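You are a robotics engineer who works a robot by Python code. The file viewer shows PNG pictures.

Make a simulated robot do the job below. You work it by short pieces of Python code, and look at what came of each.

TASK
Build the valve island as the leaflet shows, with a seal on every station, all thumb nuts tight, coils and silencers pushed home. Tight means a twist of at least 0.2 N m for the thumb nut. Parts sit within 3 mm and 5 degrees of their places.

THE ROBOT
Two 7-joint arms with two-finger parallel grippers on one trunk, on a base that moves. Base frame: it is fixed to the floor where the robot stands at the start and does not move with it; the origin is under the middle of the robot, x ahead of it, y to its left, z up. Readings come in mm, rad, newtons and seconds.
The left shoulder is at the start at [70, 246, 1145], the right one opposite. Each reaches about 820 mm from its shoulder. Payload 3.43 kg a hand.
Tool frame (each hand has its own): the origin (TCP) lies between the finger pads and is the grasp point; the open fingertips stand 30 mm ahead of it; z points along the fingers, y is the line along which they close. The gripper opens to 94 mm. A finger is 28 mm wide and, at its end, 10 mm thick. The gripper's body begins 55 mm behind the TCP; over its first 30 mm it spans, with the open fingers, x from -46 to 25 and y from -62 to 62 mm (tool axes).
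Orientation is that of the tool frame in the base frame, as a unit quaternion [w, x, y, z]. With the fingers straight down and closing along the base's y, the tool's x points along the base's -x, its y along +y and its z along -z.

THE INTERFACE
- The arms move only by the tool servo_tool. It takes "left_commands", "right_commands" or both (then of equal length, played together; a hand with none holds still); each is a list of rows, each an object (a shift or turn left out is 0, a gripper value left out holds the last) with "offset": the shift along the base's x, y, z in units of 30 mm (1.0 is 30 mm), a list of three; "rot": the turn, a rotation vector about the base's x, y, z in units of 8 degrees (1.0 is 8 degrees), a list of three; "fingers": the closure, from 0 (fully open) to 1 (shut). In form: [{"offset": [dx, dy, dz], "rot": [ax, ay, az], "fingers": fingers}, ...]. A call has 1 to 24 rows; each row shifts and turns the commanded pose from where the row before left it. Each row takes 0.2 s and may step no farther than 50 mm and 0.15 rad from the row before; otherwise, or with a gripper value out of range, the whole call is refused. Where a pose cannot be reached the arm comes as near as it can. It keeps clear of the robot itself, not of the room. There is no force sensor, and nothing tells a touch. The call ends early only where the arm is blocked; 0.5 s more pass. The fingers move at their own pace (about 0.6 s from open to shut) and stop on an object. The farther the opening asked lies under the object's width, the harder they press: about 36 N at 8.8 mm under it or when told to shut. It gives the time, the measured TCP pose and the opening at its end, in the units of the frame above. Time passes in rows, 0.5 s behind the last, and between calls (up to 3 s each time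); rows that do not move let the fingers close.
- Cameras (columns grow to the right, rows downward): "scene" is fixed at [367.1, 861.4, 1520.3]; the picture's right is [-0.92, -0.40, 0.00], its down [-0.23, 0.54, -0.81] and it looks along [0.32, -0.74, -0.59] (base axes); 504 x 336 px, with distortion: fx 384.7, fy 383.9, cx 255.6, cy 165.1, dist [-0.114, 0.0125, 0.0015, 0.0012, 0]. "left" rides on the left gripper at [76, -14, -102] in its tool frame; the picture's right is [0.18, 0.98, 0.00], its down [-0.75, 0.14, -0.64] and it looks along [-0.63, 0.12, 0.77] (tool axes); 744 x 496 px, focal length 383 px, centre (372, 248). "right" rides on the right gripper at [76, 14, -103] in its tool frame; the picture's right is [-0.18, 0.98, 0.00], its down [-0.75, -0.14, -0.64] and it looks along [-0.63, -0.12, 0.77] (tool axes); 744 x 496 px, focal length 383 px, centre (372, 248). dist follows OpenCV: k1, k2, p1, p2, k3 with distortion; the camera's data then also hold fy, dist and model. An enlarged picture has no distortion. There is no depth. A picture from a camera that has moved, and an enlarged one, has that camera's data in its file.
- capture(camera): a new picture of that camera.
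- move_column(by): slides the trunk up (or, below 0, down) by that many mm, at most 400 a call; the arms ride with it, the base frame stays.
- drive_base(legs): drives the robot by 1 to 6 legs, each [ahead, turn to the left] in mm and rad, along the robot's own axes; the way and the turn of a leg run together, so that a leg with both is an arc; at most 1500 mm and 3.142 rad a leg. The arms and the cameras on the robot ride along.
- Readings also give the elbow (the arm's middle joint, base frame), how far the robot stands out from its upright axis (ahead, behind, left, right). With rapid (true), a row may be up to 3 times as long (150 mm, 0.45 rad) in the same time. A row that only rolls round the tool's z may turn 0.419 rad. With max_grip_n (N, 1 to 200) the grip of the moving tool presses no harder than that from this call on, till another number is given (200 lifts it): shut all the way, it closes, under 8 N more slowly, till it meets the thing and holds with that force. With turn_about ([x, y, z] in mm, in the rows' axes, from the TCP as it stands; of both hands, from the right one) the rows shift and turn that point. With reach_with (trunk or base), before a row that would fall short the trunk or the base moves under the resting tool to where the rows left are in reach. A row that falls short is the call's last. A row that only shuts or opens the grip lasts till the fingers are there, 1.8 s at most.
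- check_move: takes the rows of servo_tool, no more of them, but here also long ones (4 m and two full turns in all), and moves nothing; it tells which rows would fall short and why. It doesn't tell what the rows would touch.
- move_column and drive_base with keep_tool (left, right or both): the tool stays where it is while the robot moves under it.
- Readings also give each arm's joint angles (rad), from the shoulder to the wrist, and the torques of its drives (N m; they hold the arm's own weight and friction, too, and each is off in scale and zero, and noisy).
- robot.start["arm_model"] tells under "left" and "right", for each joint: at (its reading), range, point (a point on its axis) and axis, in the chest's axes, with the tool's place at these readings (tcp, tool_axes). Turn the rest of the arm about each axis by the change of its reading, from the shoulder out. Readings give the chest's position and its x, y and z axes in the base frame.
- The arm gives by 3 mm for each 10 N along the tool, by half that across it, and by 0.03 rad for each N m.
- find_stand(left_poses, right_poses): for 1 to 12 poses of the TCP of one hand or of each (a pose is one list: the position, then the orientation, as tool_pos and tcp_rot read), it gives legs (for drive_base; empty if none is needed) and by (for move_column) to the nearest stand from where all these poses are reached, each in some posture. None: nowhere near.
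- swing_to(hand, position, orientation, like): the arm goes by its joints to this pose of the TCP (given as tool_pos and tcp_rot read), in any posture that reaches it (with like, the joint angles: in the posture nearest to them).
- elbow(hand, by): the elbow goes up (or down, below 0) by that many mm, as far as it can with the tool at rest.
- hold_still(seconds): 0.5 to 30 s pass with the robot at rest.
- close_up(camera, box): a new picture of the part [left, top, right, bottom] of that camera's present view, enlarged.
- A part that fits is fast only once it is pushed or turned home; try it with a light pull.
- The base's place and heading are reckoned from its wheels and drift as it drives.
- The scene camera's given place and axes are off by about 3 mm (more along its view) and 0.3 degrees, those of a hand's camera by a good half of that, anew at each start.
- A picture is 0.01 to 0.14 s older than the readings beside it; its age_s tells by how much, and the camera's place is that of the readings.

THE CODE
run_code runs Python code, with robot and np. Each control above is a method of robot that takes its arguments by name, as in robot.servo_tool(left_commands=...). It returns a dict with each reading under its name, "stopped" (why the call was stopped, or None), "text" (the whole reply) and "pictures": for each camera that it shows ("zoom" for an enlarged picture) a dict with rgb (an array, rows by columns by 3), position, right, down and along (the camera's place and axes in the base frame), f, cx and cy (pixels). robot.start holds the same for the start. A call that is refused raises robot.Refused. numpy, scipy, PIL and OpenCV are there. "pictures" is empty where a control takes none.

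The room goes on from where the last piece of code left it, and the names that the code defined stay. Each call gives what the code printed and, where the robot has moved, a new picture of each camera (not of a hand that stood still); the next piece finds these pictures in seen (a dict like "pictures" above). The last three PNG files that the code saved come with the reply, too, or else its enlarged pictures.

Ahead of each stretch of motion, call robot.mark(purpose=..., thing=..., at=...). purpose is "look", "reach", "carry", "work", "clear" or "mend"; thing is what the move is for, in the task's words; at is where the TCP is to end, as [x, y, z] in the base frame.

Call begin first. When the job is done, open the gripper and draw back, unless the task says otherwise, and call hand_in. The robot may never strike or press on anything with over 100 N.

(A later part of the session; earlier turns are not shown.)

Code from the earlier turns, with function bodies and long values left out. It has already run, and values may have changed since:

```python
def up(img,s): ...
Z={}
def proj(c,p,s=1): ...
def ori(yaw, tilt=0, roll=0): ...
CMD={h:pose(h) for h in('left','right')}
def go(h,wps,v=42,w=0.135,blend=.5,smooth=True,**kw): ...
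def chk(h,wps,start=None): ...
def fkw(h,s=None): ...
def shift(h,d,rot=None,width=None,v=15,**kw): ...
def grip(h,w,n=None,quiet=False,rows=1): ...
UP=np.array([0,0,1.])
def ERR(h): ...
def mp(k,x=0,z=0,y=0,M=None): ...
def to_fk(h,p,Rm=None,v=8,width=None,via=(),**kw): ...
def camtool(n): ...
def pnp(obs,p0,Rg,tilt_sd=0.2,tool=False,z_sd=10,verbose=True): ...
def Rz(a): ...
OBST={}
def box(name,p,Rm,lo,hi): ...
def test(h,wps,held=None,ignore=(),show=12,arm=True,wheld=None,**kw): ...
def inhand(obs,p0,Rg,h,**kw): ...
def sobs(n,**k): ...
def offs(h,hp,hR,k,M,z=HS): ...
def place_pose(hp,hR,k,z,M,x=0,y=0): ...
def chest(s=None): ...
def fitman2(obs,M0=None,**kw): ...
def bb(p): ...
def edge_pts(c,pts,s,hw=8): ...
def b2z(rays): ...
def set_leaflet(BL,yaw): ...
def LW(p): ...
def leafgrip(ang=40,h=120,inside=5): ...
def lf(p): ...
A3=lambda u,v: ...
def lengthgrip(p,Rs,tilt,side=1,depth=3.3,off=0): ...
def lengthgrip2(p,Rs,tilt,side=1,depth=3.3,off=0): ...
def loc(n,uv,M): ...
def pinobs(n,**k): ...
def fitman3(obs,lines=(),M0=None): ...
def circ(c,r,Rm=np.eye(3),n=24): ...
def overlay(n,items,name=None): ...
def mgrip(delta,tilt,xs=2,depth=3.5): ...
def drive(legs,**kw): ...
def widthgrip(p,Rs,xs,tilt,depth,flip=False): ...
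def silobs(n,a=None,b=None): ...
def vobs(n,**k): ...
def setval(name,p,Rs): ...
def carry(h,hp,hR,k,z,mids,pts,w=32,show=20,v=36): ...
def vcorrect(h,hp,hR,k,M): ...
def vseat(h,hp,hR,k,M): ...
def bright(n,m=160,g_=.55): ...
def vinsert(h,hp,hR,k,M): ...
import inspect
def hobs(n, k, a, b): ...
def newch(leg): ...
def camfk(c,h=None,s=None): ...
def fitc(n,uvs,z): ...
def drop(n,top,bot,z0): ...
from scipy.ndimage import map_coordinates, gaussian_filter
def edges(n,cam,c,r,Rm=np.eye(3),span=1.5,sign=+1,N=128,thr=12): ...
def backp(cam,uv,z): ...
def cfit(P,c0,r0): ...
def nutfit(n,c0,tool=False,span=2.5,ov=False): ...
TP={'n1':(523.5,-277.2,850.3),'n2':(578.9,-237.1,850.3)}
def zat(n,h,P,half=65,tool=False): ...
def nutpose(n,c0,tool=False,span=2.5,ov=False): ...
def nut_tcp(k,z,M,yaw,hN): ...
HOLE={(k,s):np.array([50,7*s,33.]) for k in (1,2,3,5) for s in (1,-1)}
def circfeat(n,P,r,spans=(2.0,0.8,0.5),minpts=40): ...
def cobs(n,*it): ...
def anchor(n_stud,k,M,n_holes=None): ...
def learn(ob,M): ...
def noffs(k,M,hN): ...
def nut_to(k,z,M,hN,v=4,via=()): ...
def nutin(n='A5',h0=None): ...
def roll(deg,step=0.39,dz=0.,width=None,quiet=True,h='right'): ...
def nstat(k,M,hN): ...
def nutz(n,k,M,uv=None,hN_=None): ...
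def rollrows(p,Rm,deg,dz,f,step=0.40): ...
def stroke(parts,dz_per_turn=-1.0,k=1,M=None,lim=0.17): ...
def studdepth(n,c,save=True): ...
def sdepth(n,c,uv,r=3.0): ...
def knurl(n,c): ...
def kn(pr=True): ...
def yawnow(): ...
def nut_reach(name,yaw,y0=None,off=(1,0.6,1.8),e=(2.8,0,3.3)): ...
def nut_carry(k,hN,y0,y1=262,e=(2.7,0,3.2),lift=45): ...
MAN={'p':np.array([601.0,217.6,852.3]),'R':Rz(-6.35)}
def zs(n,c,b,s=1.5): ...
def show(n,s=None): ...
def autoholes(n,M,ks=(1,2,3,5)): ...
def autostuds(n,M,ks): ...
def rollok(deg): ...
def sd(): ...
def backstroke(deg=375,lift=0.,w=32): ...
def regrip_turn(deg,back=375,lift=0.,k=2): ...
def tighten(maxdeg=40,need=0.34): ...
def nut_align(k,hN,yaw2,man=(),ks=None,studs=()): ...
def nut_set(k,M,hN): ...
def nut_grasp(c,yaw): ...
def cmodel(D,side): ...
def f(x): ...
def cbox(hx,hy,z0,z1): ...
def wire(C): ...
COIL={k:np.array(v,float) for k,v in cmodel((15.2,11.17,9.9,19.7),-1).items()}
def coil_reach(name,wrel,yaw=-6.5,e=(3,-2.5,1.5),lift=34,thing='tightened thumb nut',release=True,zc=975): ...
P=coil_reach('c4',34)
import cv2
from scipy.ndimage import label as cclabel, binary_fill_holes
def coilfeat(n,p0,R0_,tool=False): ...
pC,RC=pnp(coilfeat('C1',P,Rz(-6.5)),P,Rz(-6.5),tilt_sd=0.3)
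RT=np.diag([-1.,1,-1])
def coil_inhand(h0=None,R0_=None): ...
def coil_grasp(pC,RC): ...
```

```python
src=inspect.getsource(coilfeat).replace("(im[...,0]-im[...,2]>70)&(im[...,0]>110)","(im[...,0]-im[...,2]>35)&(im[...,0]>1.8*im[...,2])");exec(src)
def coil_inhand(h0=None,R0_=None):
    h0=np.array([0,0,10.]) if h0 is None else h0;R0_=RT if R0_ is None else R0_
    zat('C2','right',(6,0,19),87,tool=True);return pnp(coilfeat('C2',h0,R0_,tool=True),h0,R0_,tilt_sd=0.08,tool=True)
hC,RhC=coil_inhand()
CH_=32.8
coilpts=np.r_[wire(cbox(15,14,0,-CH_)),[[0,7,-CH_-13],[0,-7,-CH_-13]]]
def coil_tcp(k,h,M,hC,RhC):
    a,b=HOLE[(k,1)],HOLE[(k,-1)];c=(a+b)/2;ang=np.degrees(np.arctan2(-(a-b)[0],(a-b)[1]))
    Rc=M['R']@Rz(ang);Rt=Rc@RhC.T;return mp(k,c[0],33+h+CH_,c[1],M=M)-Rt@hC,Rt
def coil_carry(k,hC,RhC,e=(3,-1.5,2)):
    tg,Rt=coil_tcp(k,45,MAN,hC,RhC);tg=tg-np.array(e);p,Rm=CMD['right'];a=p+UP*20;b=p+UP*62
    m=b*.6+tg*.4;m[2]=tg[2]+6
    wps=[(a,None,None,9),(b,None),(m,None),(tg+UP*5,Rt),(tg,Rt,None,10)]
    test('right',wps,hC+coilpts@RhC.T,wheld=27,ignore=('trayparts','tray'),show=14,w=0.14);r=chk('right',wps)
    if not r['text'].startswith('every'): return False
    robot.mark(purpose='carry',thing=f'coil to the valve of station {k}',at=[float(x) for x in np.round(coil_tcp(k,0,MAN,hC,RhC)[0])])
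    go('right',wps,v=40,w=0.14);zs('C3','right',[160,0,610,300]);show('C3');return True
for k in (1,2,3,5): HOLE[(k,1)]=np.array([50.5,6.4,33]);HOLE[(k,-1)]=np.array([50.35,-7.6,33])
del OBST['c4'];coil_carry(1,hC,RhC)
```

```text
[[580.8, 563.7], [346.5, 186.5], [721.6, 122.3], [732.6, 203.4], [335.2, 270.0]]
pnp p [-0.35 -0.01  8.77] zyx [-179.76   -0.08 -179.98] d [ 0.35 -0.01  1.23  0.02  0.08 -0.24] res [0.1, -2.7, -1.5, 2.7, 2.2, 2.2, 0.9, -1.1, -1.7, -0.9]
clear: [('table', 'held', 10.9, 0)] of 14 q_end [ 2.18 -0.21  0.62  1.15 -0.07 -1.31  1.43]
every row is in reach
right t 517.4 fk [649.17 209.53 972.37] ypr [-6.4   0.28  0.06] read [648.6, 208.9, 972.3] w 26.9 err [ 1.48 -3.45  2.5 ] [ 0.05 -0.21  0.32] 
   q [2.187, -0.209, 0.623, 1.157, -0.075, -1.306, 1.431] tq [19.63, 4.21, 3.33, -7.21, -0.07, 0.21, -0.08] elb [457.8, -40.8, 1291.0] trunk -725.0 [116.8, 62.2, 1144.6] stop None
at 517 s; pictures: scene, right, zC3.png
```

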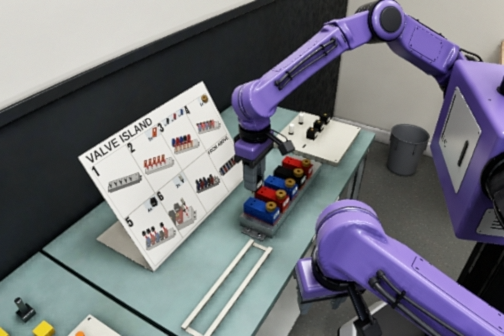

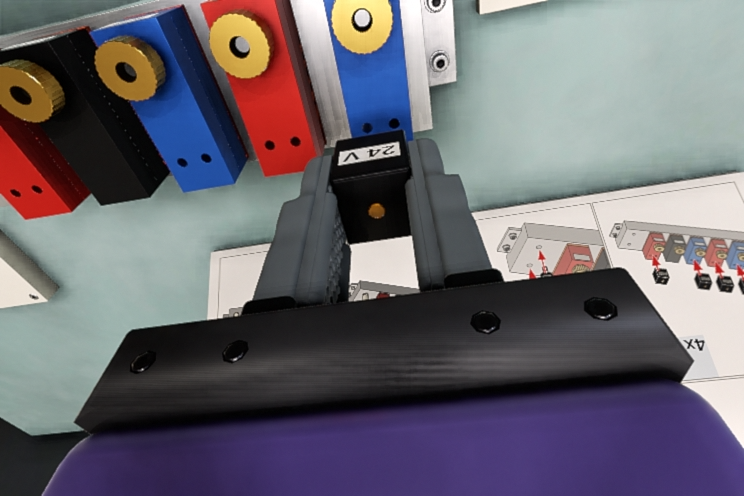

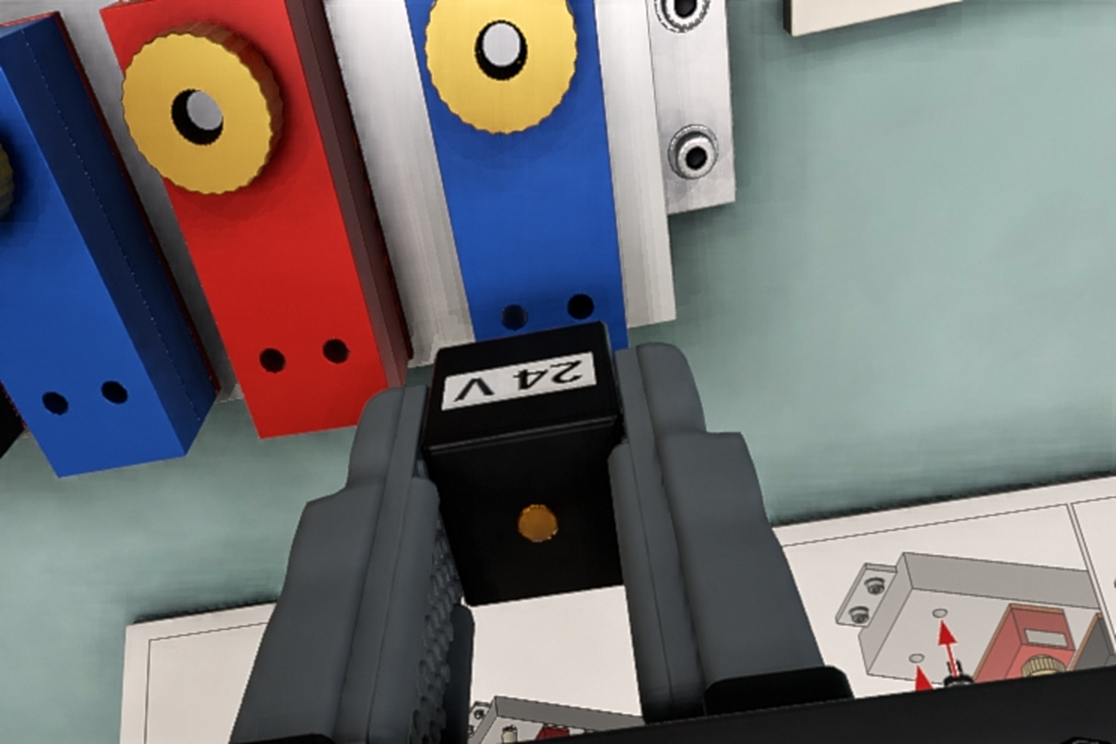

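```python
zs('C4','right',[0,0,330,220])
M=fitman3(sobs('C3',s1=(501,44),s2=(203,111))+autoholes('C3',MAN,(1,2,3)),M0=MAN)
st=autostuds('C3',M,(1,));oh=autoholes('C3',M,(1,2,3))+autoholes('C4',M,(5,))
M=fitman3(sobs('C3',s1=(501,44),s2=(203,111))+oh,M0=M);learn(oh,M)
hC,RhC=coil_inhand(hC)
zs('S1','scene',[218,160,302,216]);zs('S2','scene',[275,110,359,166])
Image.fromarray(np.concatenate([np.array(up(Z['S1']['rgb'],1.5)),np.array(up(Z['S2']['rgb'],1.5))],1)).save('s.png')
```

```text
(1, 1) [580.7, 306.9] 2.69; (1, -1) [514.2, 317.6] 2.7; (2, 1) [335.8, 351.3] 2.68; (2, -1) [272.5, 360.6] 2.68; (3, 1) [114.5, 392.5] 2.67; (3, -1) [55.4, 403.2] 2.68; 
fit [ 0.15  0.61  0.49  0.29 -0.09  0.29] res [-5.3, 2.5, 0.6, -0.4, 0.5, -1.7, -0.0, 0.2, 7.9, -1.1, 9.4, 2.2, -2.7, 0.3, -2.3, -0.6] sd [0.16 0.13 0.36 0.2  0.19 0.11]
stud 1 [501.6, 45.1] 3.06; 
(1, 1) [580.7, 306.9] 2.68; (1, -1) [514.3, 317.6] 2.69; (2, 1) [335.8, 351.3] 2.67; (2, -1) [272.5, 360.6] 2.68; (3, 1) [114.5, 392.5] 2.67; (3, -1) [55.4, 403.2] 2.68; 
(5, 1) [125.4, 641.0] 2.67; (5, -1) [52.9, 653.5] 2.67; 
fit [-0.08 -0.03  0.21 -0.29  0.06 -0.14] res [-3.2, 1.7, 0.3, -1.8, 0.7, -1.5, -0.1, 0.3, 6.9, -0.9, 7.8, 2.4, -6.1, 0.8, -6.5, 0.0, 0.0, -0.2, 0.4, -0.2] sd [0.15 0.11 0.32 0.07 0.19 0.03]
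1 [50.64, 6.31, 33.0] 1 [50.32, -7.59, 33.0] 2 [50.46, 5.69, 33.0] 2 [49.95, -8.29, 33.0] 3 [50.53, 7.07, 33.0] 3 [50.48, -6.93, 33.0] 5 [50.52, 6.38, 33.0] 5 [50.36, -7.66, 33.0] 
[[582.1, 564.0], [346.4, 187.5], [721.8, 122.8], [732.3, 203.8], [335.4, 270.8]]
pnp p [-0.39  0.03  8.77] zyx [-179.9    -0.08 -179.99] d [ 0.04  0.04 -0.01  0.01  0.08 -0.1 ] res [-0.5, -2.5, -1.2, 2.8, 2.1, 2.0, 1.2, -1.3, -1.5, -0.7]
Traceback (most recent call last):
  File "code186", line 7, in <module>
    Image.fromarray(np.concatenate([np.array(up(Z['S1']['rgb'],1.5)),np.array(up(Z['S2']['rgb'],1.5))],1)).save('s.png')
    ^^^^^
NameError: name 'Image' is not defined
at 517 s; pictures: 743_zoom.png, 744_zoom.png, 745_zoom.png
```

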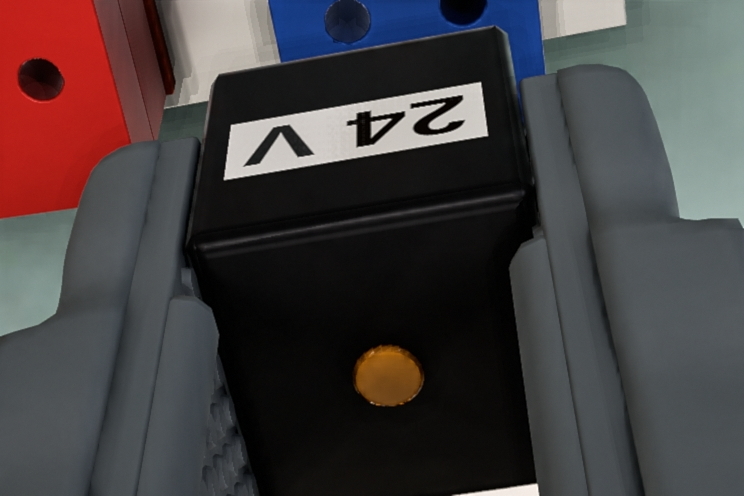

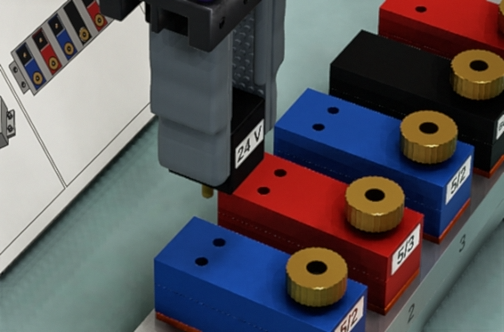

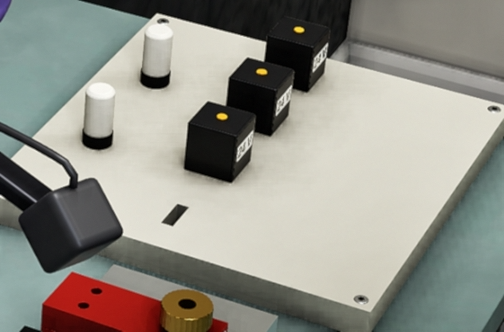

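```python
from PIL import Image
cs=Z['S1'];hp=mp(1,*HOLE[(1,1)][[0,2,1]],M=M);duv=np.array([202,262.])-proj(cs,hp);p,Rm=fkw('right')
for L in (8,10,12,14):
    print(L,proj(cs,p+Rm@(hC+RhC@np.array([0,7,-CH_-L])))+duv)
print('coil corner',proj(cs,p+Rm@(hC+RhC@np.array([-15,14,-CH_])))+duv)
def coffs(k,M,hC,RhC):
    p,Rm=fkw('right');o=[]
    for s in (1,-1): o.append(M['R'].T@(p+Rm@(hC+RhC@np.array([0,7*s,-CH_]))-mp(k,*HOLE[(k,s)][[0,2,1]],M=M)))
    print('pins over holes',np.round(o,2).tolist(),'tilt',np.round(np.degrees(M['R'].T@Rm@RhC[:,2])[:2],2).tolist(),'errz',round(ERR('right')[2],2));return np.mean(o,0)
coffs(1,M,hC,RhC)
up(Z['S1']['rgb'][130:290,140:300],4).save('s.png')
```

```text
8 [207.49 191.64]
10 [207.49 195.4 ]
12 [207.49 199.15]
14 [207.49 202.89]
coil corner [231.23 198.39]
pins over holes [[-1.27, -2.65, 44.78], [-1.03, -2.75, 44.77]] tilt [-0.17, -0.06] errz 2.5
at 517 s; pictures: s.png
```

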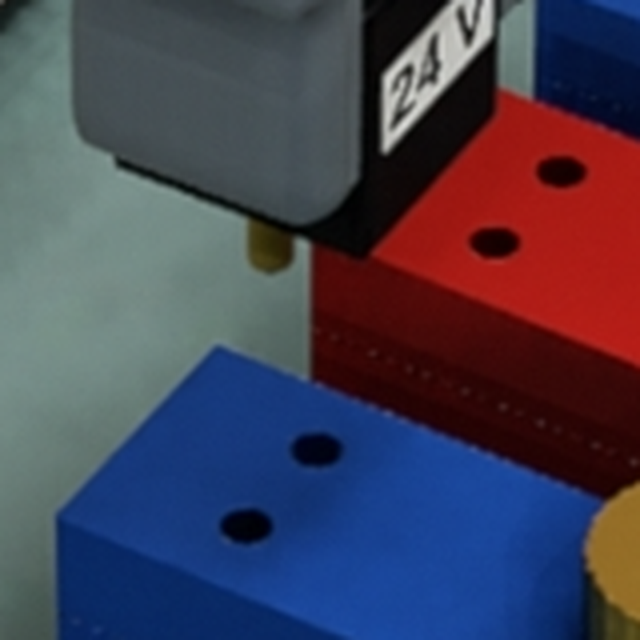

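```python
def coil_align(k,M,hC,RhC,ks,studs):
    tg,Rt=coil_tcp(k,13,M,hC,RhC);to_fk('right',tg,Rt,v=11)
    zs('C5','right',[130,0,610,320] if k>1 else [40,0,490,300]);M2=fitman3(autoholes('C5',M,ks)+autostuds('C5',M,studs),M0=M);coffs(k,M,hC,RhC);coffs(k,M2,hC,RhC);show('C5');return M2
M2=coil_align(1,M,hC,RhC,(2,3),(1,))
```

```text
right t 518.5 fk [651.8  212.22 940.09] ypr [-7.44  0.23 -0.03] read [650.7, 211.7, 940.2] w 26.9 err [ 2.53 -3.36  2.  ] [ 0.01 -0.33  0.28] 
   q [2.122, -0.239, 0.588, 1.129, -0.094, -1.25, 1.426] tq [19.01, 3.19, 3.07, -7.63, -0.08, 0.21, -0.07] elb [460.8, -30.1, 1268.9] trunk -725.0 [117.0, 62.7, 1144.6] stop None
(2, 1) [589.1, 421.1] 2.7; (2, -1) [517.8, 432.4] 2.7; (3, 1) [341.7, 469.1] 2.69; (3, -1) [275.8, 481.5] 2.65; 
stud 1 [764.0, 75.3] 3.06; 
fit [ 0.02  0.19  0.08 -0.03  0.01 -0.19] res [1.6, 0.4, 1.1, -0.1, -0.4, 0.0, -0.4, -0.3, -0.8, -0.0] sd [0.2  0.19 0.47 0.16 0.19 0.05]
pins over holes [[1.13, 0.24, 12.49], [1.12, 0.14, 12.5]] tilt [-0.12, 0.02] errz 2.0
pins over holes [[1.11, 0.19, 12.42], [1.14, 0.09, 12.41]] tilt [-0.13, -0.01] errz 2.0
at 519 s; pictures: scene, right, zC5.png
```

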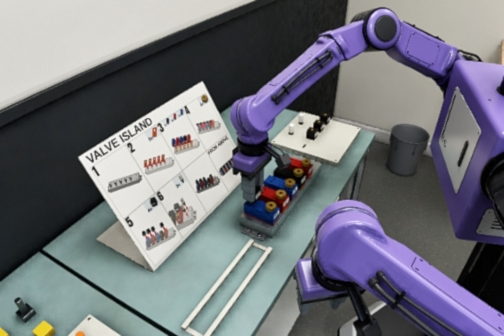

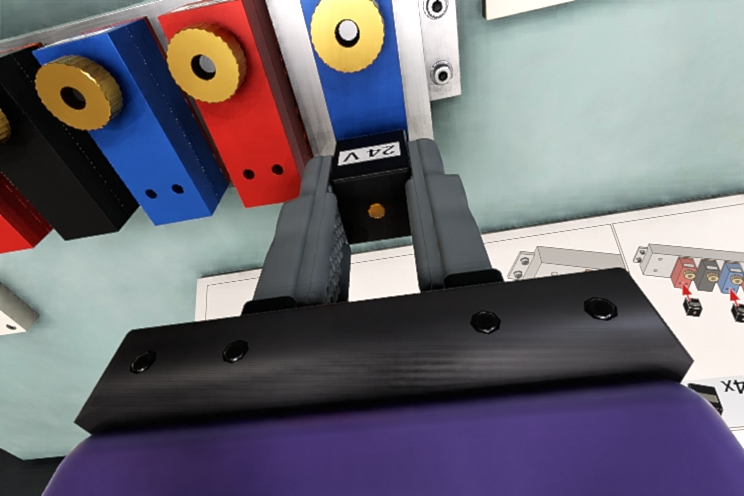

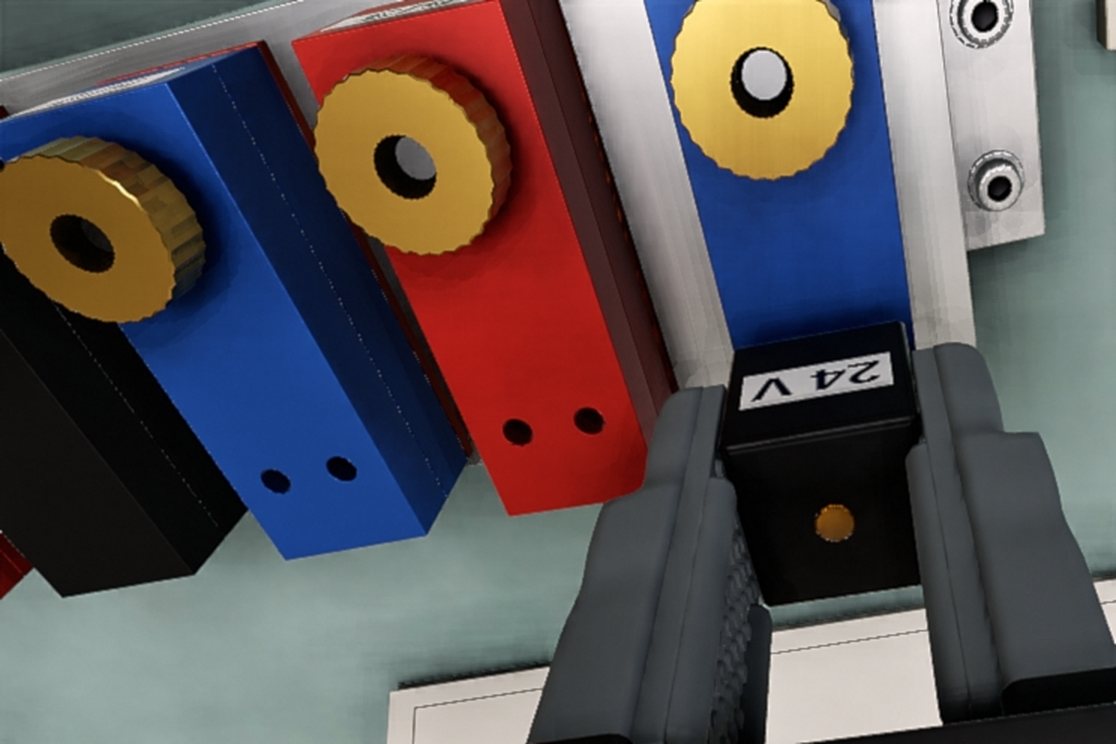

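```python
def cmeas(k,M,ks,studs):
    zs('C5','right',[130,0,610,320] if k>1 else [40,0,490,300]);M2=fitman3(autoholes('C5',M,ks)+autostuds('C5',M,studs),M0=M);h,Rh=coil_inhand(hC);return M2,coffs(k,M2,h,Rh),h
def coil_enter(k,M,a,ks,studs):
    d=M['R']@np.array([-a[0]*.9,-a[1]*.9,0]);p,Rm=CMD['right']
    if np.hypot(*a[:2])>0.45:
        go('right',[(p+d+UP*(11.6-a[2]),None)],v=3,smooth=False,quiet=True);M,a,h=cmeas(k,M,ks,studs)
        if np.hypot(*a[:2])>0.8: return M,a
    shift('right',(0,0,6.0-a[2]),v=3,smooth=False);M,a,h=cmeas(k,M,ks,studs);return M,a
a=coffs(1,M2,hC,RhC);M2,a=coil_enter(1,M2,a,(2,3),(1,));show('C5',1)
```

```text
pins over holes [[1.11, 0.19, 12.42], [1.14, 0.09, 12.41]] tilt [-0.13, -0.01] errz 2.0
(2, 1) [586.5, 424.1] 2.69; (2, -1) [514.7, 435.3] 2.69; (3, 1) [337.6, 472.2] 2.67; (3, -1) [271.6, 484.8] 2.65; 
stud 1 [761.6, 76.9] 3.05; 
fit [-0.03 -0.01 -0.25 -0.04  0.01 -0.07] res [1.2, 0.3, 1.0, 0.1, -0.2, 0.0, -0.7, -0.4, -0.7, 0.0] sd [0.2  0.19 0.47 0.16 0.19 0.05]
[[582.1, 563.9], [346.5, 187.6], [721.7, 122.8], [732.2, 203.8], [335.1, 270.8]]
pnp p [-0.4   0.02  8.79] zyx [-179.9    -0.08 -179.99] d [ 0.01 -0.01 -0.02  0.01  0.08 -0.1 ] res [-0.6, -2.5, -1.4, 2.7, 2.0, 1.9, 1.2, -1.4, -1.3, -0.6]
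pins over holes [[1.19, 0.45, 11.23], [1.23, 0.36, 11.22]] tilt [-0.13, -0.04] errz 1.39
at 519 s; pictures: scene, zC5.png
```

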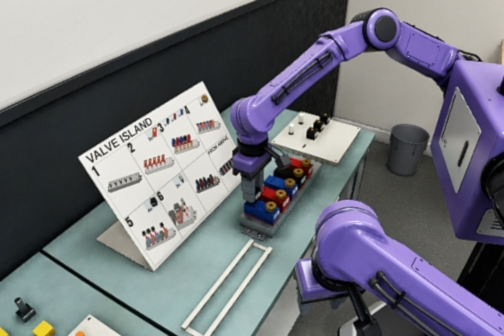

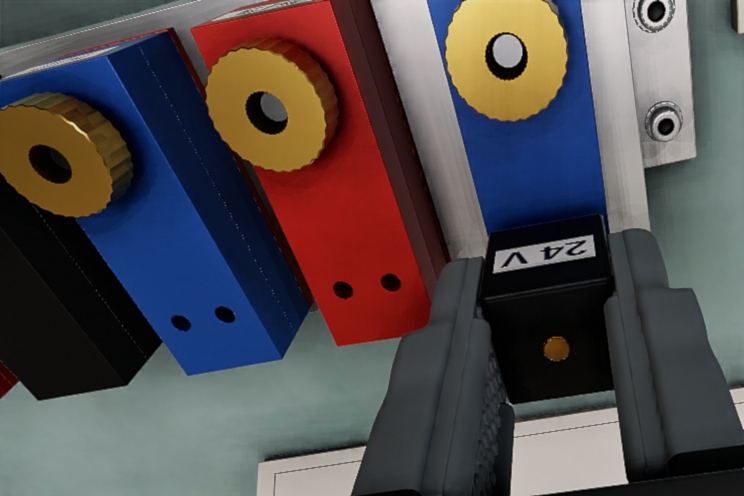

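```python
shift('right',M2['R']@np.array([-1.0,-0.35,0.3]),v=3,smooth=False,quiet=True);M2,a,h=cmeas(1,M2,(2,3),(1,))
if np.hypot(*a[:2])<0.75:
    shift('right',(0,0,6.0-a[2]),v=3,smooth=False);M2,a,h=cmeas(1,M2,(2,3),(1,))
show('C5',0.7)
```

```text
(2, 1) [593.2, 429.7] 2.69; (2, -1) [521.8, 440.9] 2.69; (3, 1) [345.6, 477.4] 2.67; (3, -1) [279.9, 489.6] 2.67; 
stud 1 [769.2, 87.7] 3.05; 
fit [-0.04 -1.06 -0.18 -0.07  0.    0.07] res [1.3, 0.5, 0.9, 0.0, -0.3, -0.3, -0.7, -0.3, -0.6, 0.0] sd [0.21 0.19 0.49 0.17 0.19 0.05]
[[582.2, 563.8], [346.3, 187.3], [721.6, 122.9], [732.3, 203.7], [335.5, 270.7]]
pnp p [-0.41  0.02  8.82] zyx [-179.89   -0.08 -180.  ] d [ 0.02 -0.01 -0.05  0.    0.08 -0.11] res [-0.6, -2.5, -1.1, 2.9, 2.2, 1.8, 1.1, -1.3, -1.6, -0.7]
pins over holes [[-0.33, -0.23, 11.41], [-0.29, -0.33, 11.42]] tilt [-0.14, 0.04] errz 1.14
right t 520.3 fk [650.43 211.87 935.49] ypr [-7.52  0.38  0.08] read [648.9, 210.6, 934.7] w 26.9 err [ 3.21 -3.46  3.32] [ 0.1  -0.49  0.2 ] 
   q [2.121, -0.241, 0.583, 1.141, -0.101, -1.229, 1.424] tq [17.53, 2.46, 2.71, -5.65, 0.06, 0.03, -0.05] elb [462.7, -32.8, 1269.0] trunk -725.0 [116.5, 62.6, 1144.7] stop None
(2, 1) [589.4, 442.2] 2.7; (2, -1) [516.9, 453.6] 2.7; (3, 1) [338.2, 490.5] 2.69; (3, -1) [271.3, 503.1] 2.65; 
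stud 1 [768.0, 96.8] 3.06; 
fit [ 0.68  0.92  0.4   0.01 -0.03 -0.07] res [1.8, 0.2, 1.3, -0.3, -0.6, 0.0, -0.4, -0.1, -0.7, 0.1] sd [0.21 0.18 0.46 0.16 0.19 0.05]
[[582.2, 564.0], [346.6, 187.3], [721.6, 122.9], [732.4, 203.8], [335.0, 270.8]]
pnp p [-0.39  0.03  8.77] zyx [-179.89   -0.08 -179.99] d [-0.   -0.    0.    0.01  0.08 -0.11] res [-0.7, -2.5, -1.4, 2.9, 2.2, 1.8, 1.1, -1.3, -1.3, -0.8]
pins over holes [[-0.71, -0.17, 7.84], [-0.68, -0.26, 7.79]] tilt [-0.25, -0.22] errz 3.32
at 520 s; pictures: scene, right, zC5.png
```

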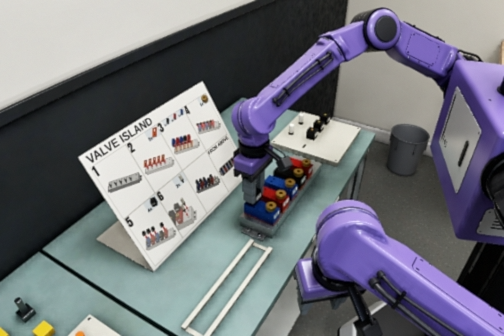

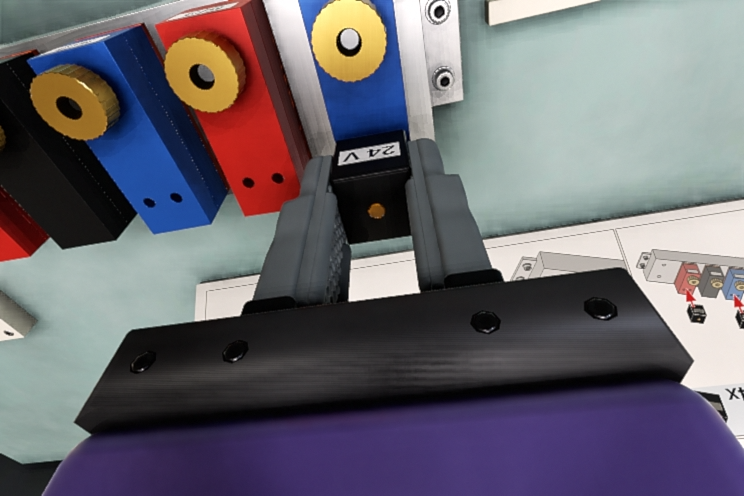

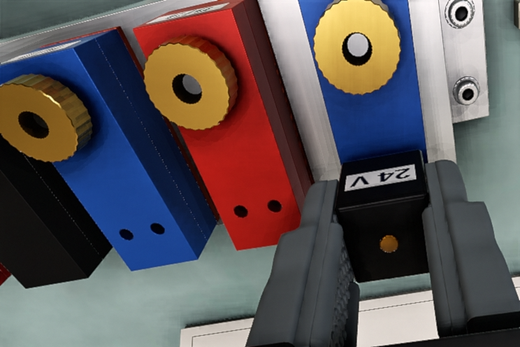

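```python
go('right',[(CMD['right'][0]+M2['R']@np.array([0.8,0.1,-1.0]),None),(CMD['right'][0]+M2['R']@np.array([0.8,0.1,-3.0]),None)],v=1.5,smooth=False);M2,a,h=cmeas(1,M2,(2,3),(1,))
zs('S1','scene',[218,160,302,216]);up(Z['S1']['rgb'][150:310,140:300],4).save('s.png')
```

```text
right t 521.1 fk [650.87 212.3  932.33] ypr [-7.55  0.23  0.09] read [651.4, 211.4, 932.3] w 26.9 err [ 2.85 -3.03  3.16] [ 0.13 -0.34  0.18] 
   q [2.114, -0.243, 0.581, 1.134, -0.099, -1.23, 1.422] tq [16.58, 2.47, 2.37, -6.41, -0.14, 0.29, -0.07] elb [463.3, -26.8, 1263.7] trunk -725.0 [115.7, 62.7, 1143.5] stop None
(2, 1) [587.5, 446.3] 2.67; (2, -1) [514.7, 457.7] 2.67; (3, 1) [334.6, 494.5] 2.63; (3, -1) [267.7, 507.1] 2.6; 
stud 1 [767.2, 99.0] 3.03; 
fit [ 0.33  0.46 -1.66  0.05 -0.03 -0.05] res [1.6, 0.1, 0.9, -0.3, -0.2, 0.1, -0.9, -0.1, -0.6, 0.1] sd [0.21 0.18 0.47 0.16 0.19 0.05]
[[582.2, 563.9], [346.6, 187.5], [721.5, 122.8], [732.2, 203.8], [335.2, 270.8]]
pnp p [-0.41  0.02  8.82] zyx [-179.91   -0.08 -179.99] d [ 0.02 -0.01 -0.05  0.01  0.08 -0.09] res [-0.6, -2.5, -1.4, 2.8, 2.2, 1.9, 1.1, -1.4, -1.4, -0.7]
pins over holes [[-0.67, -0.09, 6.26], [-0.63, -0.19, 6.22]] tilt [-0.08, -0.17] errz 3.16
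at 521 s; pictures: scene, s.png
```

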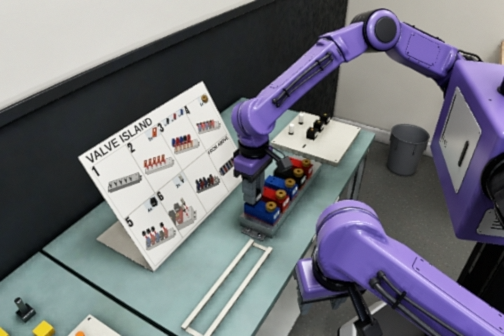

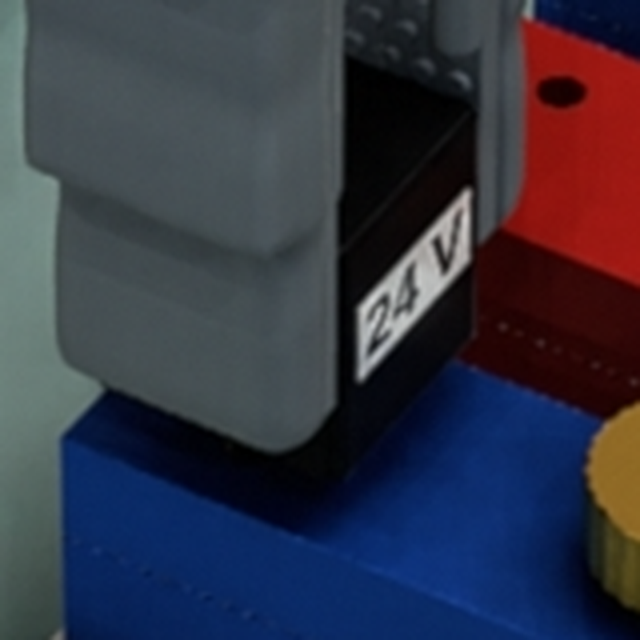

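```python
robot.mark(purpose='work',thing='push the coil home on station 1',at=[651,212,925])
shift('right',(0,0,-7),v=3,smooth=False);M2,a,h=cmeas(1,M2,(2,3),(1,))
shift('right',(0,0,-3),v=3,smooth=False);M2,a,h=cmeas(1,M2,(2,3),(1,))
zs('S1','scene',[218,160,302,216]);up(Z['S1']['rgb'][150:310,140:300],4).save('s.png');show('C2',1)
```

```text
right t 522.0 fk [651.75 212.19 929.87] ypr [-7.54  0.36  0.09] read [648.8, 211.8, 929.9] w 26.9 err [ 3.73 -3.15  7.7 ] [ 0.11 -0.48  0.18] 
   q [2.107, -0.246, 0.576, 1.131, -0.103, -1.222, 1.419] tq [12.14, 1.35, 1.29, -4.14, -0.14, 0.36, -0.05] elb [460.1, -25.4, 1264.8] trunk -725.0 [114.0, 63.5, 1144.6] stop None
(2, 1) [584.0, 454.6] 2.7; (2, -1) [510.1, 466.2] 2.69; (3, 1) [328.0, 503.6] 2.68; (3, -1) [260.4, 516.4] 2.66; 
stud 1 [764.9, 104.6] 3.06; 
fit [ 0.98 -0.35  0.36 -0.04 -0.01  0.05] res [1.2, 0.4, 1.1, -0.1, -0.2, 0.0, -0.9, -0.4, -0.6, 0.1] sd [0.21 0.19 0.46 0.16 0.19 0.05]
[[582.1, 563.9], [346.5, 187.7], [721.6, 122.8], [732.0, 203.8], [335.0, 271.0]]
pnp p [-0.41  0.02  8.81] zyx [-179.94   -0.08 -179.98] d [ 0.02 -0.01 -0.03  0.02  0.08 -0.06] res [-0.6, -2.5, -1.4, 2.8, 2.0, 2.0, 1.3, -1.4, -1.3, -0.7]
pins over holes [[-0.68, 0.07, 3.45], [-0.65, -0.03, 3.4]] tilt [-0.2, -0.22] errz 7.7
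right t 522.6 fk [651.95 211.92 926.09] ypr [-7.6   0.33  0.07] read [650.3, 211.7, 927.1] w 26.9 err [ 3.93 -3.41  6.92] [ 0.09 -0.43  0.13] 
   q [2.1, -0.248, 0.572, 1.129, -0.105, -1.216, 1.417] tq [13.12, 1.5, 1.72, -4.63, -0.02, 0.18, -0.03] elb [465.2, -25.2, 1264.2] trunk -725.0 [114.3, 63.6, 1144.4] stop None
(2, 1) [579.3, 465.4] 2.69; (2, -1) [504.2, 477.0] 2.68; (3, 1) [319.7, 515.0] 2.69; (3, -1) [250.7, 527.5] 2.65; 
stud 1 [762.4, 110.9] 3.05; 
fit [ 0.12 -0.38 -0.11 -0.02 -0.02 -0.02] res [1.4, 0.3, 1.3, -0.0, -0.6, -0.3, -0.4, -0.1, -0.6, 0.1] sd [0.21 0.18 0.45 0.15 0.19 0.05]
[[582.2, 563.9], [346.4, 187.6], [721.5, 122.8], [732.0, 203.8], [335.3, 270.7]]
pnp p [-0.42  0.02  8.84] zyx [-179.92   -0.08 -179.99] d [ 0.03 -0.01 -0.06  0.01  0.08 -0.08] res [-0.7, -2.6, -1.2, 2.8, 2.1, 1.9, 1.3, -1.4, -1.5, -0.5]
pins over holes [[-0.62, 0.18, -0.27], [-0.59, 0.08, -0.32]] tilt [-0.14, -0.2] errz 6.92
at 523 s; pictures: scene, right, s.png, zC2.png
```

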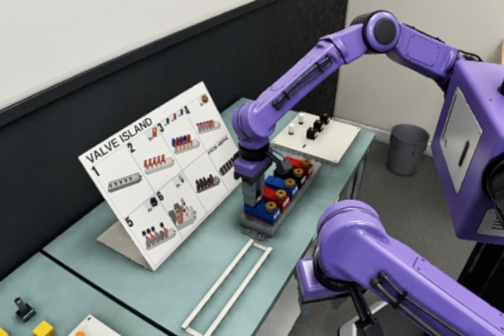

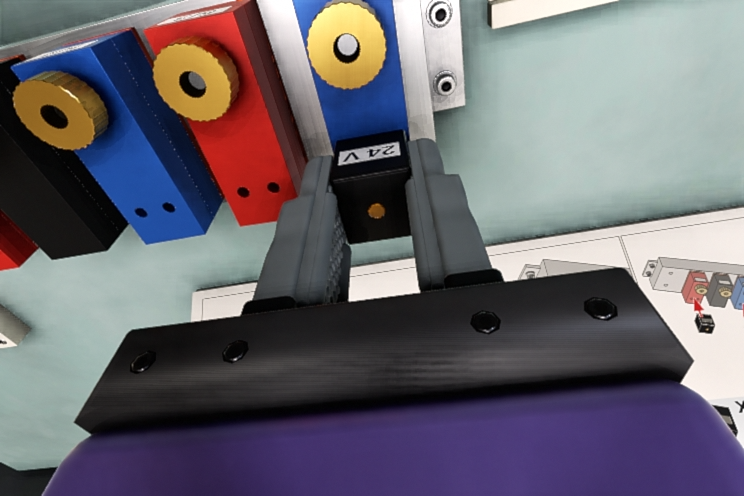

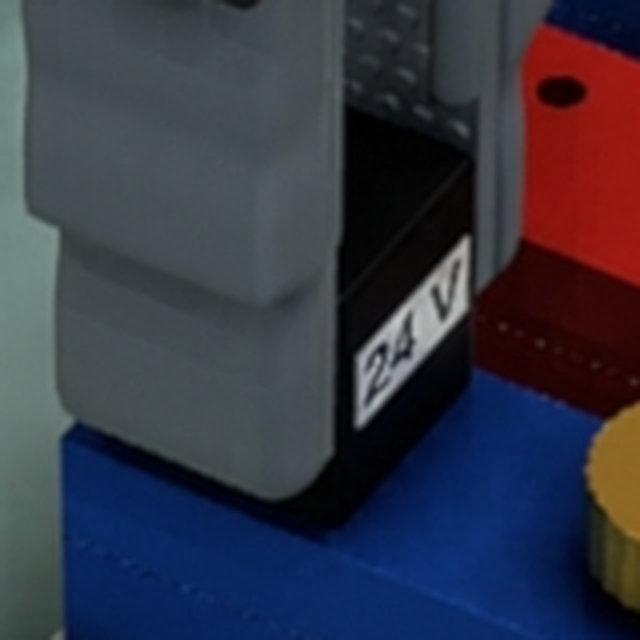

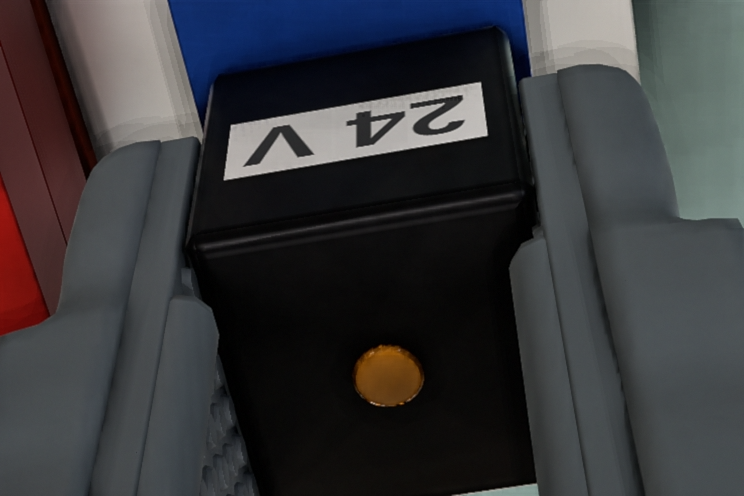

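```python
shift('right',(0,0,-3),v=3,smooth=False);M2,a1,h=cmeas(1,M2,(2,3),(1,))
if a1[2]<a[2]-0.5 or ERR('right')[2]<9:
    shift('right',(0,0,-2),v=3,smooth=False);M2,a2,h=cmeas(1,M2,(2,3),(1,))
zs('S1','scene',[218,160,302,216]);up(Z['S1']['rgb'][150:310,140:300],4).save('s.png')
```

```text
right t 523.1 fk [651.46 212.65 925.1 ] ypr [-7.45  0.23  0.06] read [650.3, 211.7, 927.1] w 26.9 err [ 3.44 -2.68  8.93] [ 0.1  -0.34  0.28] 
   q [2.096, -0.25, 0.572, 1.126, -0.105, -1.216, 1.415] tq [9.48, 0.6, 1.05, -2.48, 0.05, 0.26, -0.04] elb [466.3, -26.0, 1265.7] trunk -725.0 [113.1, 63.0, 1144.8] stop None
(2, 1) [579.3, 465.6] 2.68; (2, -1) [504.2, 477.3] 2.67; (3, 1) [319.3, 515.4] 2.65; (3, -1) [250.5, 528.0] 2.64; 
stud 1 [762.5, 111.2] 3.04; 
fit [-0.49  0.52 -1.07 -0.09 -0.    0.12] res [1.2, 0.5, 1.1, 0.1, -0.3, -0.4, -0.7, -0.3, -0.6, 0.1] sd [0.22 0.19 0.48 0.17 0.19 0.05]
[[582.3, 563.9], [346.2, 187.5], [721.5, 122.8], [732.1, 203.8], [335.3, 270.7]]
pnp p [-0.41  0.02  8.82] zyx [-179.91   -0.08 -179.99] d [ 0.02 -0.01 -0.04  0.01  0.08 -0.09] res [-0.8, -2.5, -1.1, 2.8, 2.1, 1.9, 1.3, -1.4, -1.6, -0.5]
pins over holes [[-0.71, 0.23, -0.16], [-0.68, 0.14, -0.23]] tilt [-0.04, -0.28] errz 8.93
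right t 523.6 fk [652.38 212.56 925.44] ypr [-7.52  0.34  0.1 ] read [650.3, 211.7, 927.0] w 26.9 err [ 4.36 -2.78 11.27] [ 0.12 -0.45  0.21] 
   q [2.096, -0.25, 0.571, 1.124, -0.105, -1.216, 1.415] tq [7.8, -0.1, 0.56, -1.81, 0.01, 0.37, -0.03] elb [466.3, -26.0, 1265.7] trunk -725.0 [112.9, 63.0, 1144.7] stop None
(2, 1) [579.2, 465.7] 2.7; (2, -1) [504.1, 477.3] 2.7; (3, 1) [319.3, 515.3] 2.69; (3, -1) [250.5, 528.1] 2.68; 
stud 1 [762.4, 111.3] 3.06; 
fit [ 1.   -0.05  0.25 -0.01 -0.01 -0.05] res [1.4, 0.1, 1.1, 0.0, -0.2, -0.1, -0.8, -0.2, -0.7, 0.1] sd [0.21 0.18 0.45 0.15 0.19 0.05]
[[582.2, 564.0], [346.2, 187.4], [721.5, 122.9], [732.1, 203.9], [335.2, 270.7]]
pnp p [-0.4   0.02  8.8 ] zyx [-179.89   -0.08 -179.99] d [ 0.01 -0.01 -0.02  0.01  0.08 -0.11] res [-0.8, -2.5, -1.1, 2.9, 2.1, 1.9, 1.2, -1.4, -1.5, -0.6]
pins over holes [[-0.71, 0.24, -0.06], [-0.69, 0.14, -0.14]] tilt [-0.13, -0.32] errz 11.27
at 524 s; pictures: scene, s.png
```

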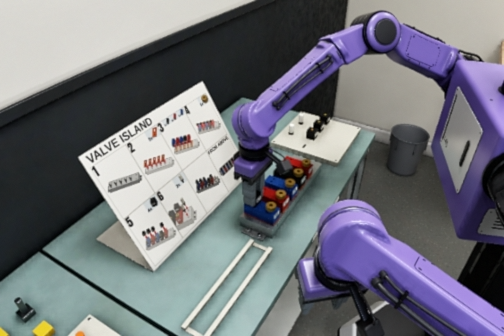

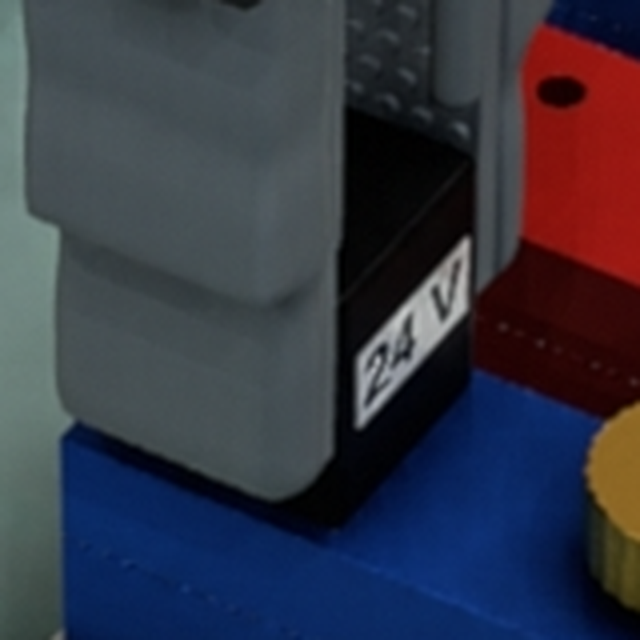

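```python
shift('right',(0,0,11.8),v=5,smooth=False);M2,a3,h=cmeas(1,M2,(2,3),(1,));show('C5',0.5)
```

```text
right t 524.5 fk [650.99 211.34 927.62] ypr [-7.55  0.18  0.12] read [650.6, 211.7, 927.1] w 26.9 err [ 2.96 -3.99  1.65] [ 0.16 -0.29  0.17] 
   q [2.107, -0.246, 0.572, 1.136, -0.099, -1.216, 1.414] tq [20.8, 4.85, 2.44, -7.77, -0.36, -0.05, -0.07] elb [463.4, -28.7, 1265.3] trunk -725.0 [116.5, 62.5, 1144.2] stop None
(2, 1) [579.0, 464.9] 2.73; 
stud 1 [769.3, 112.7] 3.09; 
fit [-1.11 -0.33  2.57 -0.02  0.01 -0.91] res [0.3, 0.1, -0.2, -0.1] sd [0.23 0.21 0.49 0.2  0.2  0.09]
[[582.3, 564.0], [346.3, 187.5], [721.4, 122.7], [732.2, 203.9], [335.3, 270.8]]
pnp p [-0.41  0.03  8.81] zyx [-179.92   -0.08 -179.99] d [ 0.01 -0.   -0.03  0.01  0.08 -0.08] res [-0.7, -2.5, -1.2, 2.8, 2.2, 1.9, 1.2, -1.5, -1.5, -0.6]
pins over holes [[-1.12, 0.13, -0.45], [-0.87, 0.03, -0.54]] tilt [0.02, -0.37] errz 1.65
at 525 s; pictures: scene, zC5.png
```

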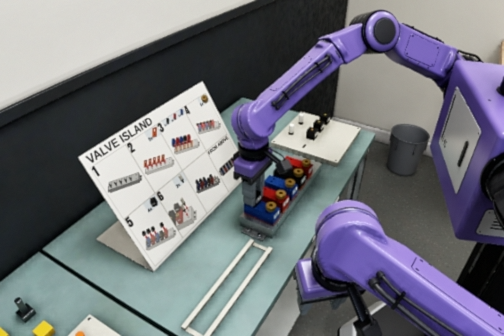

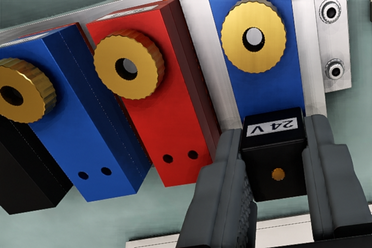

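```python
shift('right',(0,0,2.2),v=5,smooth=False);Mx={'p':M2['p'],'R':M['R']};Mx,a3,h=cmeas(1,Mx,(2,3),(1,));show('C5',0.5)
```

```text
right t 525.0 fk [650.48 211.78 927.5 ] ypr [-7.49 -0.11  0.05] read [650.8, 211.8, 927.1] w 26.9 err [ 2.45 -3.56 -0.67] [ 0.13 -0.    0.24] 
   q [2.103, -0.246, 0.574, 1.131, -0.096, -1.223, 1.414] tq [22.99, 5.22, 2.56, -10.01, -0.61, 0.02, -0.05] elb [463.4, -28.7, 1265.3] trunk -725.0 [116.7, 62.7, 1144.4] stop None
(2, 1) [579.0, 464.1] 2.68; (2, -1) [503.9, 475.4] 2.68; (3, 1) [319.1, 512.6] 2.66; (3, -1) [250.4, 525.3] 2.65; 

fit [-1.43 -0.39 -0.38  0.07 -0.01 -0.17] res [-0.1, -0.2, 0.1, -0.2, -0.0, 0.4, 0.0, 0.0] sd [0.36 0.3  0.66 0.2  0.2  0.13]
[[582.2, 563.8], [346.3, 187.6], [721.6, 122.7], [732.2, 203.8], [335.0, 270.9]]
pnp p [-0.39  0.03  8.78] zyx [-179.93   -0.08 -179.99] d [-0.   -0.   -0.    0.01  0.08 -0.07] res [-0.6, -2.4, -1.3, 2.8, 2.1, 1.9, 1.1, -1.4, -1.3, -0.7]
pins over holes [[-0.47, 0.37, -0.13], [-0.44, 0.27, -0.12]] tilt [0.21, 0.02] errz -0.67
at 525 s; pictures: scene, zC5.png
```

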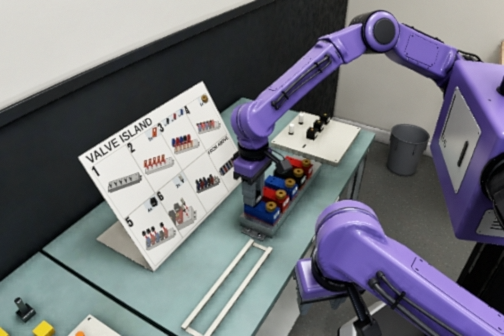

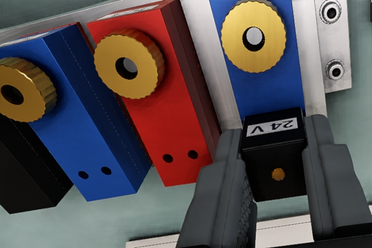

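```python
box('k1',mp(1,50,33,M=M),M['R'],(-15,-14,0),(15,14,33))
PINB=np.array([0.6,-0.1,0])
def coil_tcp(k,h,M,hC,RhC):
    a,b=HOLE[(k,1)],HOLE[(k,-1)];c=(a+b)/2;ang=(np.degrees(np.arctan2(-(a-b)[0],(a-b)[1]))+np.degrees(np.arctan2(c[1],c[0])))/2
    Rc=M['R']@Rz(ang);Rt=Rc@RhC.T;return mp(k,c[0]-PINB[0],33+h+CH_,c[1]-PINB[1],M=M)-Rt@hC,Rt
def coffs(k,M,hC,RhC):
    p,Rm=fkw('right');o=[]
    for s in (1,-1): o.append(M['R'].T@(p+Rm@(hC+RhC@(PINB+np.array([0,7*s,-CH_])))-mp(k,*HOLE[(k,s)][[0,2,1]],M=M)))
    print('pins over holes',np.round(o,2).tolist(),'tilt',np.round(np.degrees(M['R'].T@Rm@RhC[:,2])[:2],2).tolist(),'errz',round(ERR('right')[2],2));return np.mean(o,0)
P=coil_reach('c3',38,thing='coil on station 1',lift=36,e=(3.3,-3,2))
pC,RC=pnp(coilfeat('C1',P,Rz(-6.5)),P,Rz(-6.5),tilt_sd=0.08)
if np.linalg.norm(pC-P)<3.5:
    hC,RhC=coil_grasp(pC,RC)
show('C2',0.7)
```

```text
clear: [('k1', 'fing', -0.8, 0)] of 14 q_end [ 2.65  0.66 -0.05  1.98 -0.64 -0.87  0.86]
every row is in reach
right t 529.2 fk [ 626.03 -210.44  910.32] ypr [-6.51  0.15 -0.11] read [625.1, -212.0, 910.1] w 41.6 err [ 3.29 -3.2   1.02] [-0.13 -0.13 -0.01] 
   q [2.655, 0.677, -0.042, 1.977, -0.653, -0.888, 0.88] tq [12.75, -7.62, 4.81, -4.67, -0.09, 0.2, -0.03] elb [405.7, -316.8, 1329.0] trunk -725.0 [115.6, 62.0, 1144.0] stop None
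[[581.0, 554.4], [362.9, 220.2], [708.5, 155.8], [716.9, 219.1], [354.5, 285.5]]
pnp p [ 626.57 -210.01  870.24] zyx [-6.35  0.07  0.  ] d [ 0.51  0.29 -0.06  0.    0.07  0.15] res [-0.6, -2.1, -0.8, 2.1, 1.6, 1.5, 1.0, -1.0, -1.2, -0.3]
right t 530.7 fk [ 627.15 -208.7   879.96] ypr [-6.17 -0.11  0.26] read [626.4, -211.1, 880.8] w 38.1 err [ 3.87 -1.89  0.74] [ 0.14 -0.05  0.19] 
   q [2.553, 0.693, -0.014, 1.951, -0.714, -0.822, 0.883] tq [13.2, -6.31, 5.09, -4.49, 0.07, 0.07, -0.07] elb [419.6, -316.5, 1311.0] trunk -725.0 [115.9, 62.3, 1144.0] stop None
[[556.5, 526.5], [320.1, 153.4], [694.8, 86.5], [704.6, 164.1], [307.2, 235.2]]
pnp p [ 1.49 -1.08 10.01] zyx [ 179.72   -0.07 -180.  ] d [-1.49 -1.08 -0.01  0.    0.07  0.28] res [-0.7, -1.9, -1.1, 2.8, 2.1, 1.1, 0.6, -0.8, -1.0, -1.0]
right t 531.3 fk [ 627.46 -209.67  880.58] ypr [-6.26 -0.02  0.37] read [627.2, -211.2, 879.6] w 27.0 err [ 4.18 -2.86  1.36] [ 0.24 -0.15  0.1 ] 
   q [2.557, 0.696, -0.017, 1.951, -0.714, -0.822, 0.881] tq [13.18, -6.8, 5.0, -4.34, -0.01, 0.11, -0.01] elb [416.9, -314.2, 1311.4] trunk -725.0 [115.8, 62.4, 1144.0] stop None
[[575.1, 523.8], [338.0, 150.5], [714.0, 83.0], [724.8, 160.5], [327.3, 232.2]]
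pnp p [1.5  0.02 9.97] zyx [ 179.73   -0.07 -180.  ] d [-0.01  1.1   0.04  0.    0.07  0.27] res [0.1, -2.1, -0.7, 2.5, 2.0, 1.4, 0.4, -0.5, -1.8, -1.2]
at 531 s; pictures: scene, right, zC1.png, zC2.png
```

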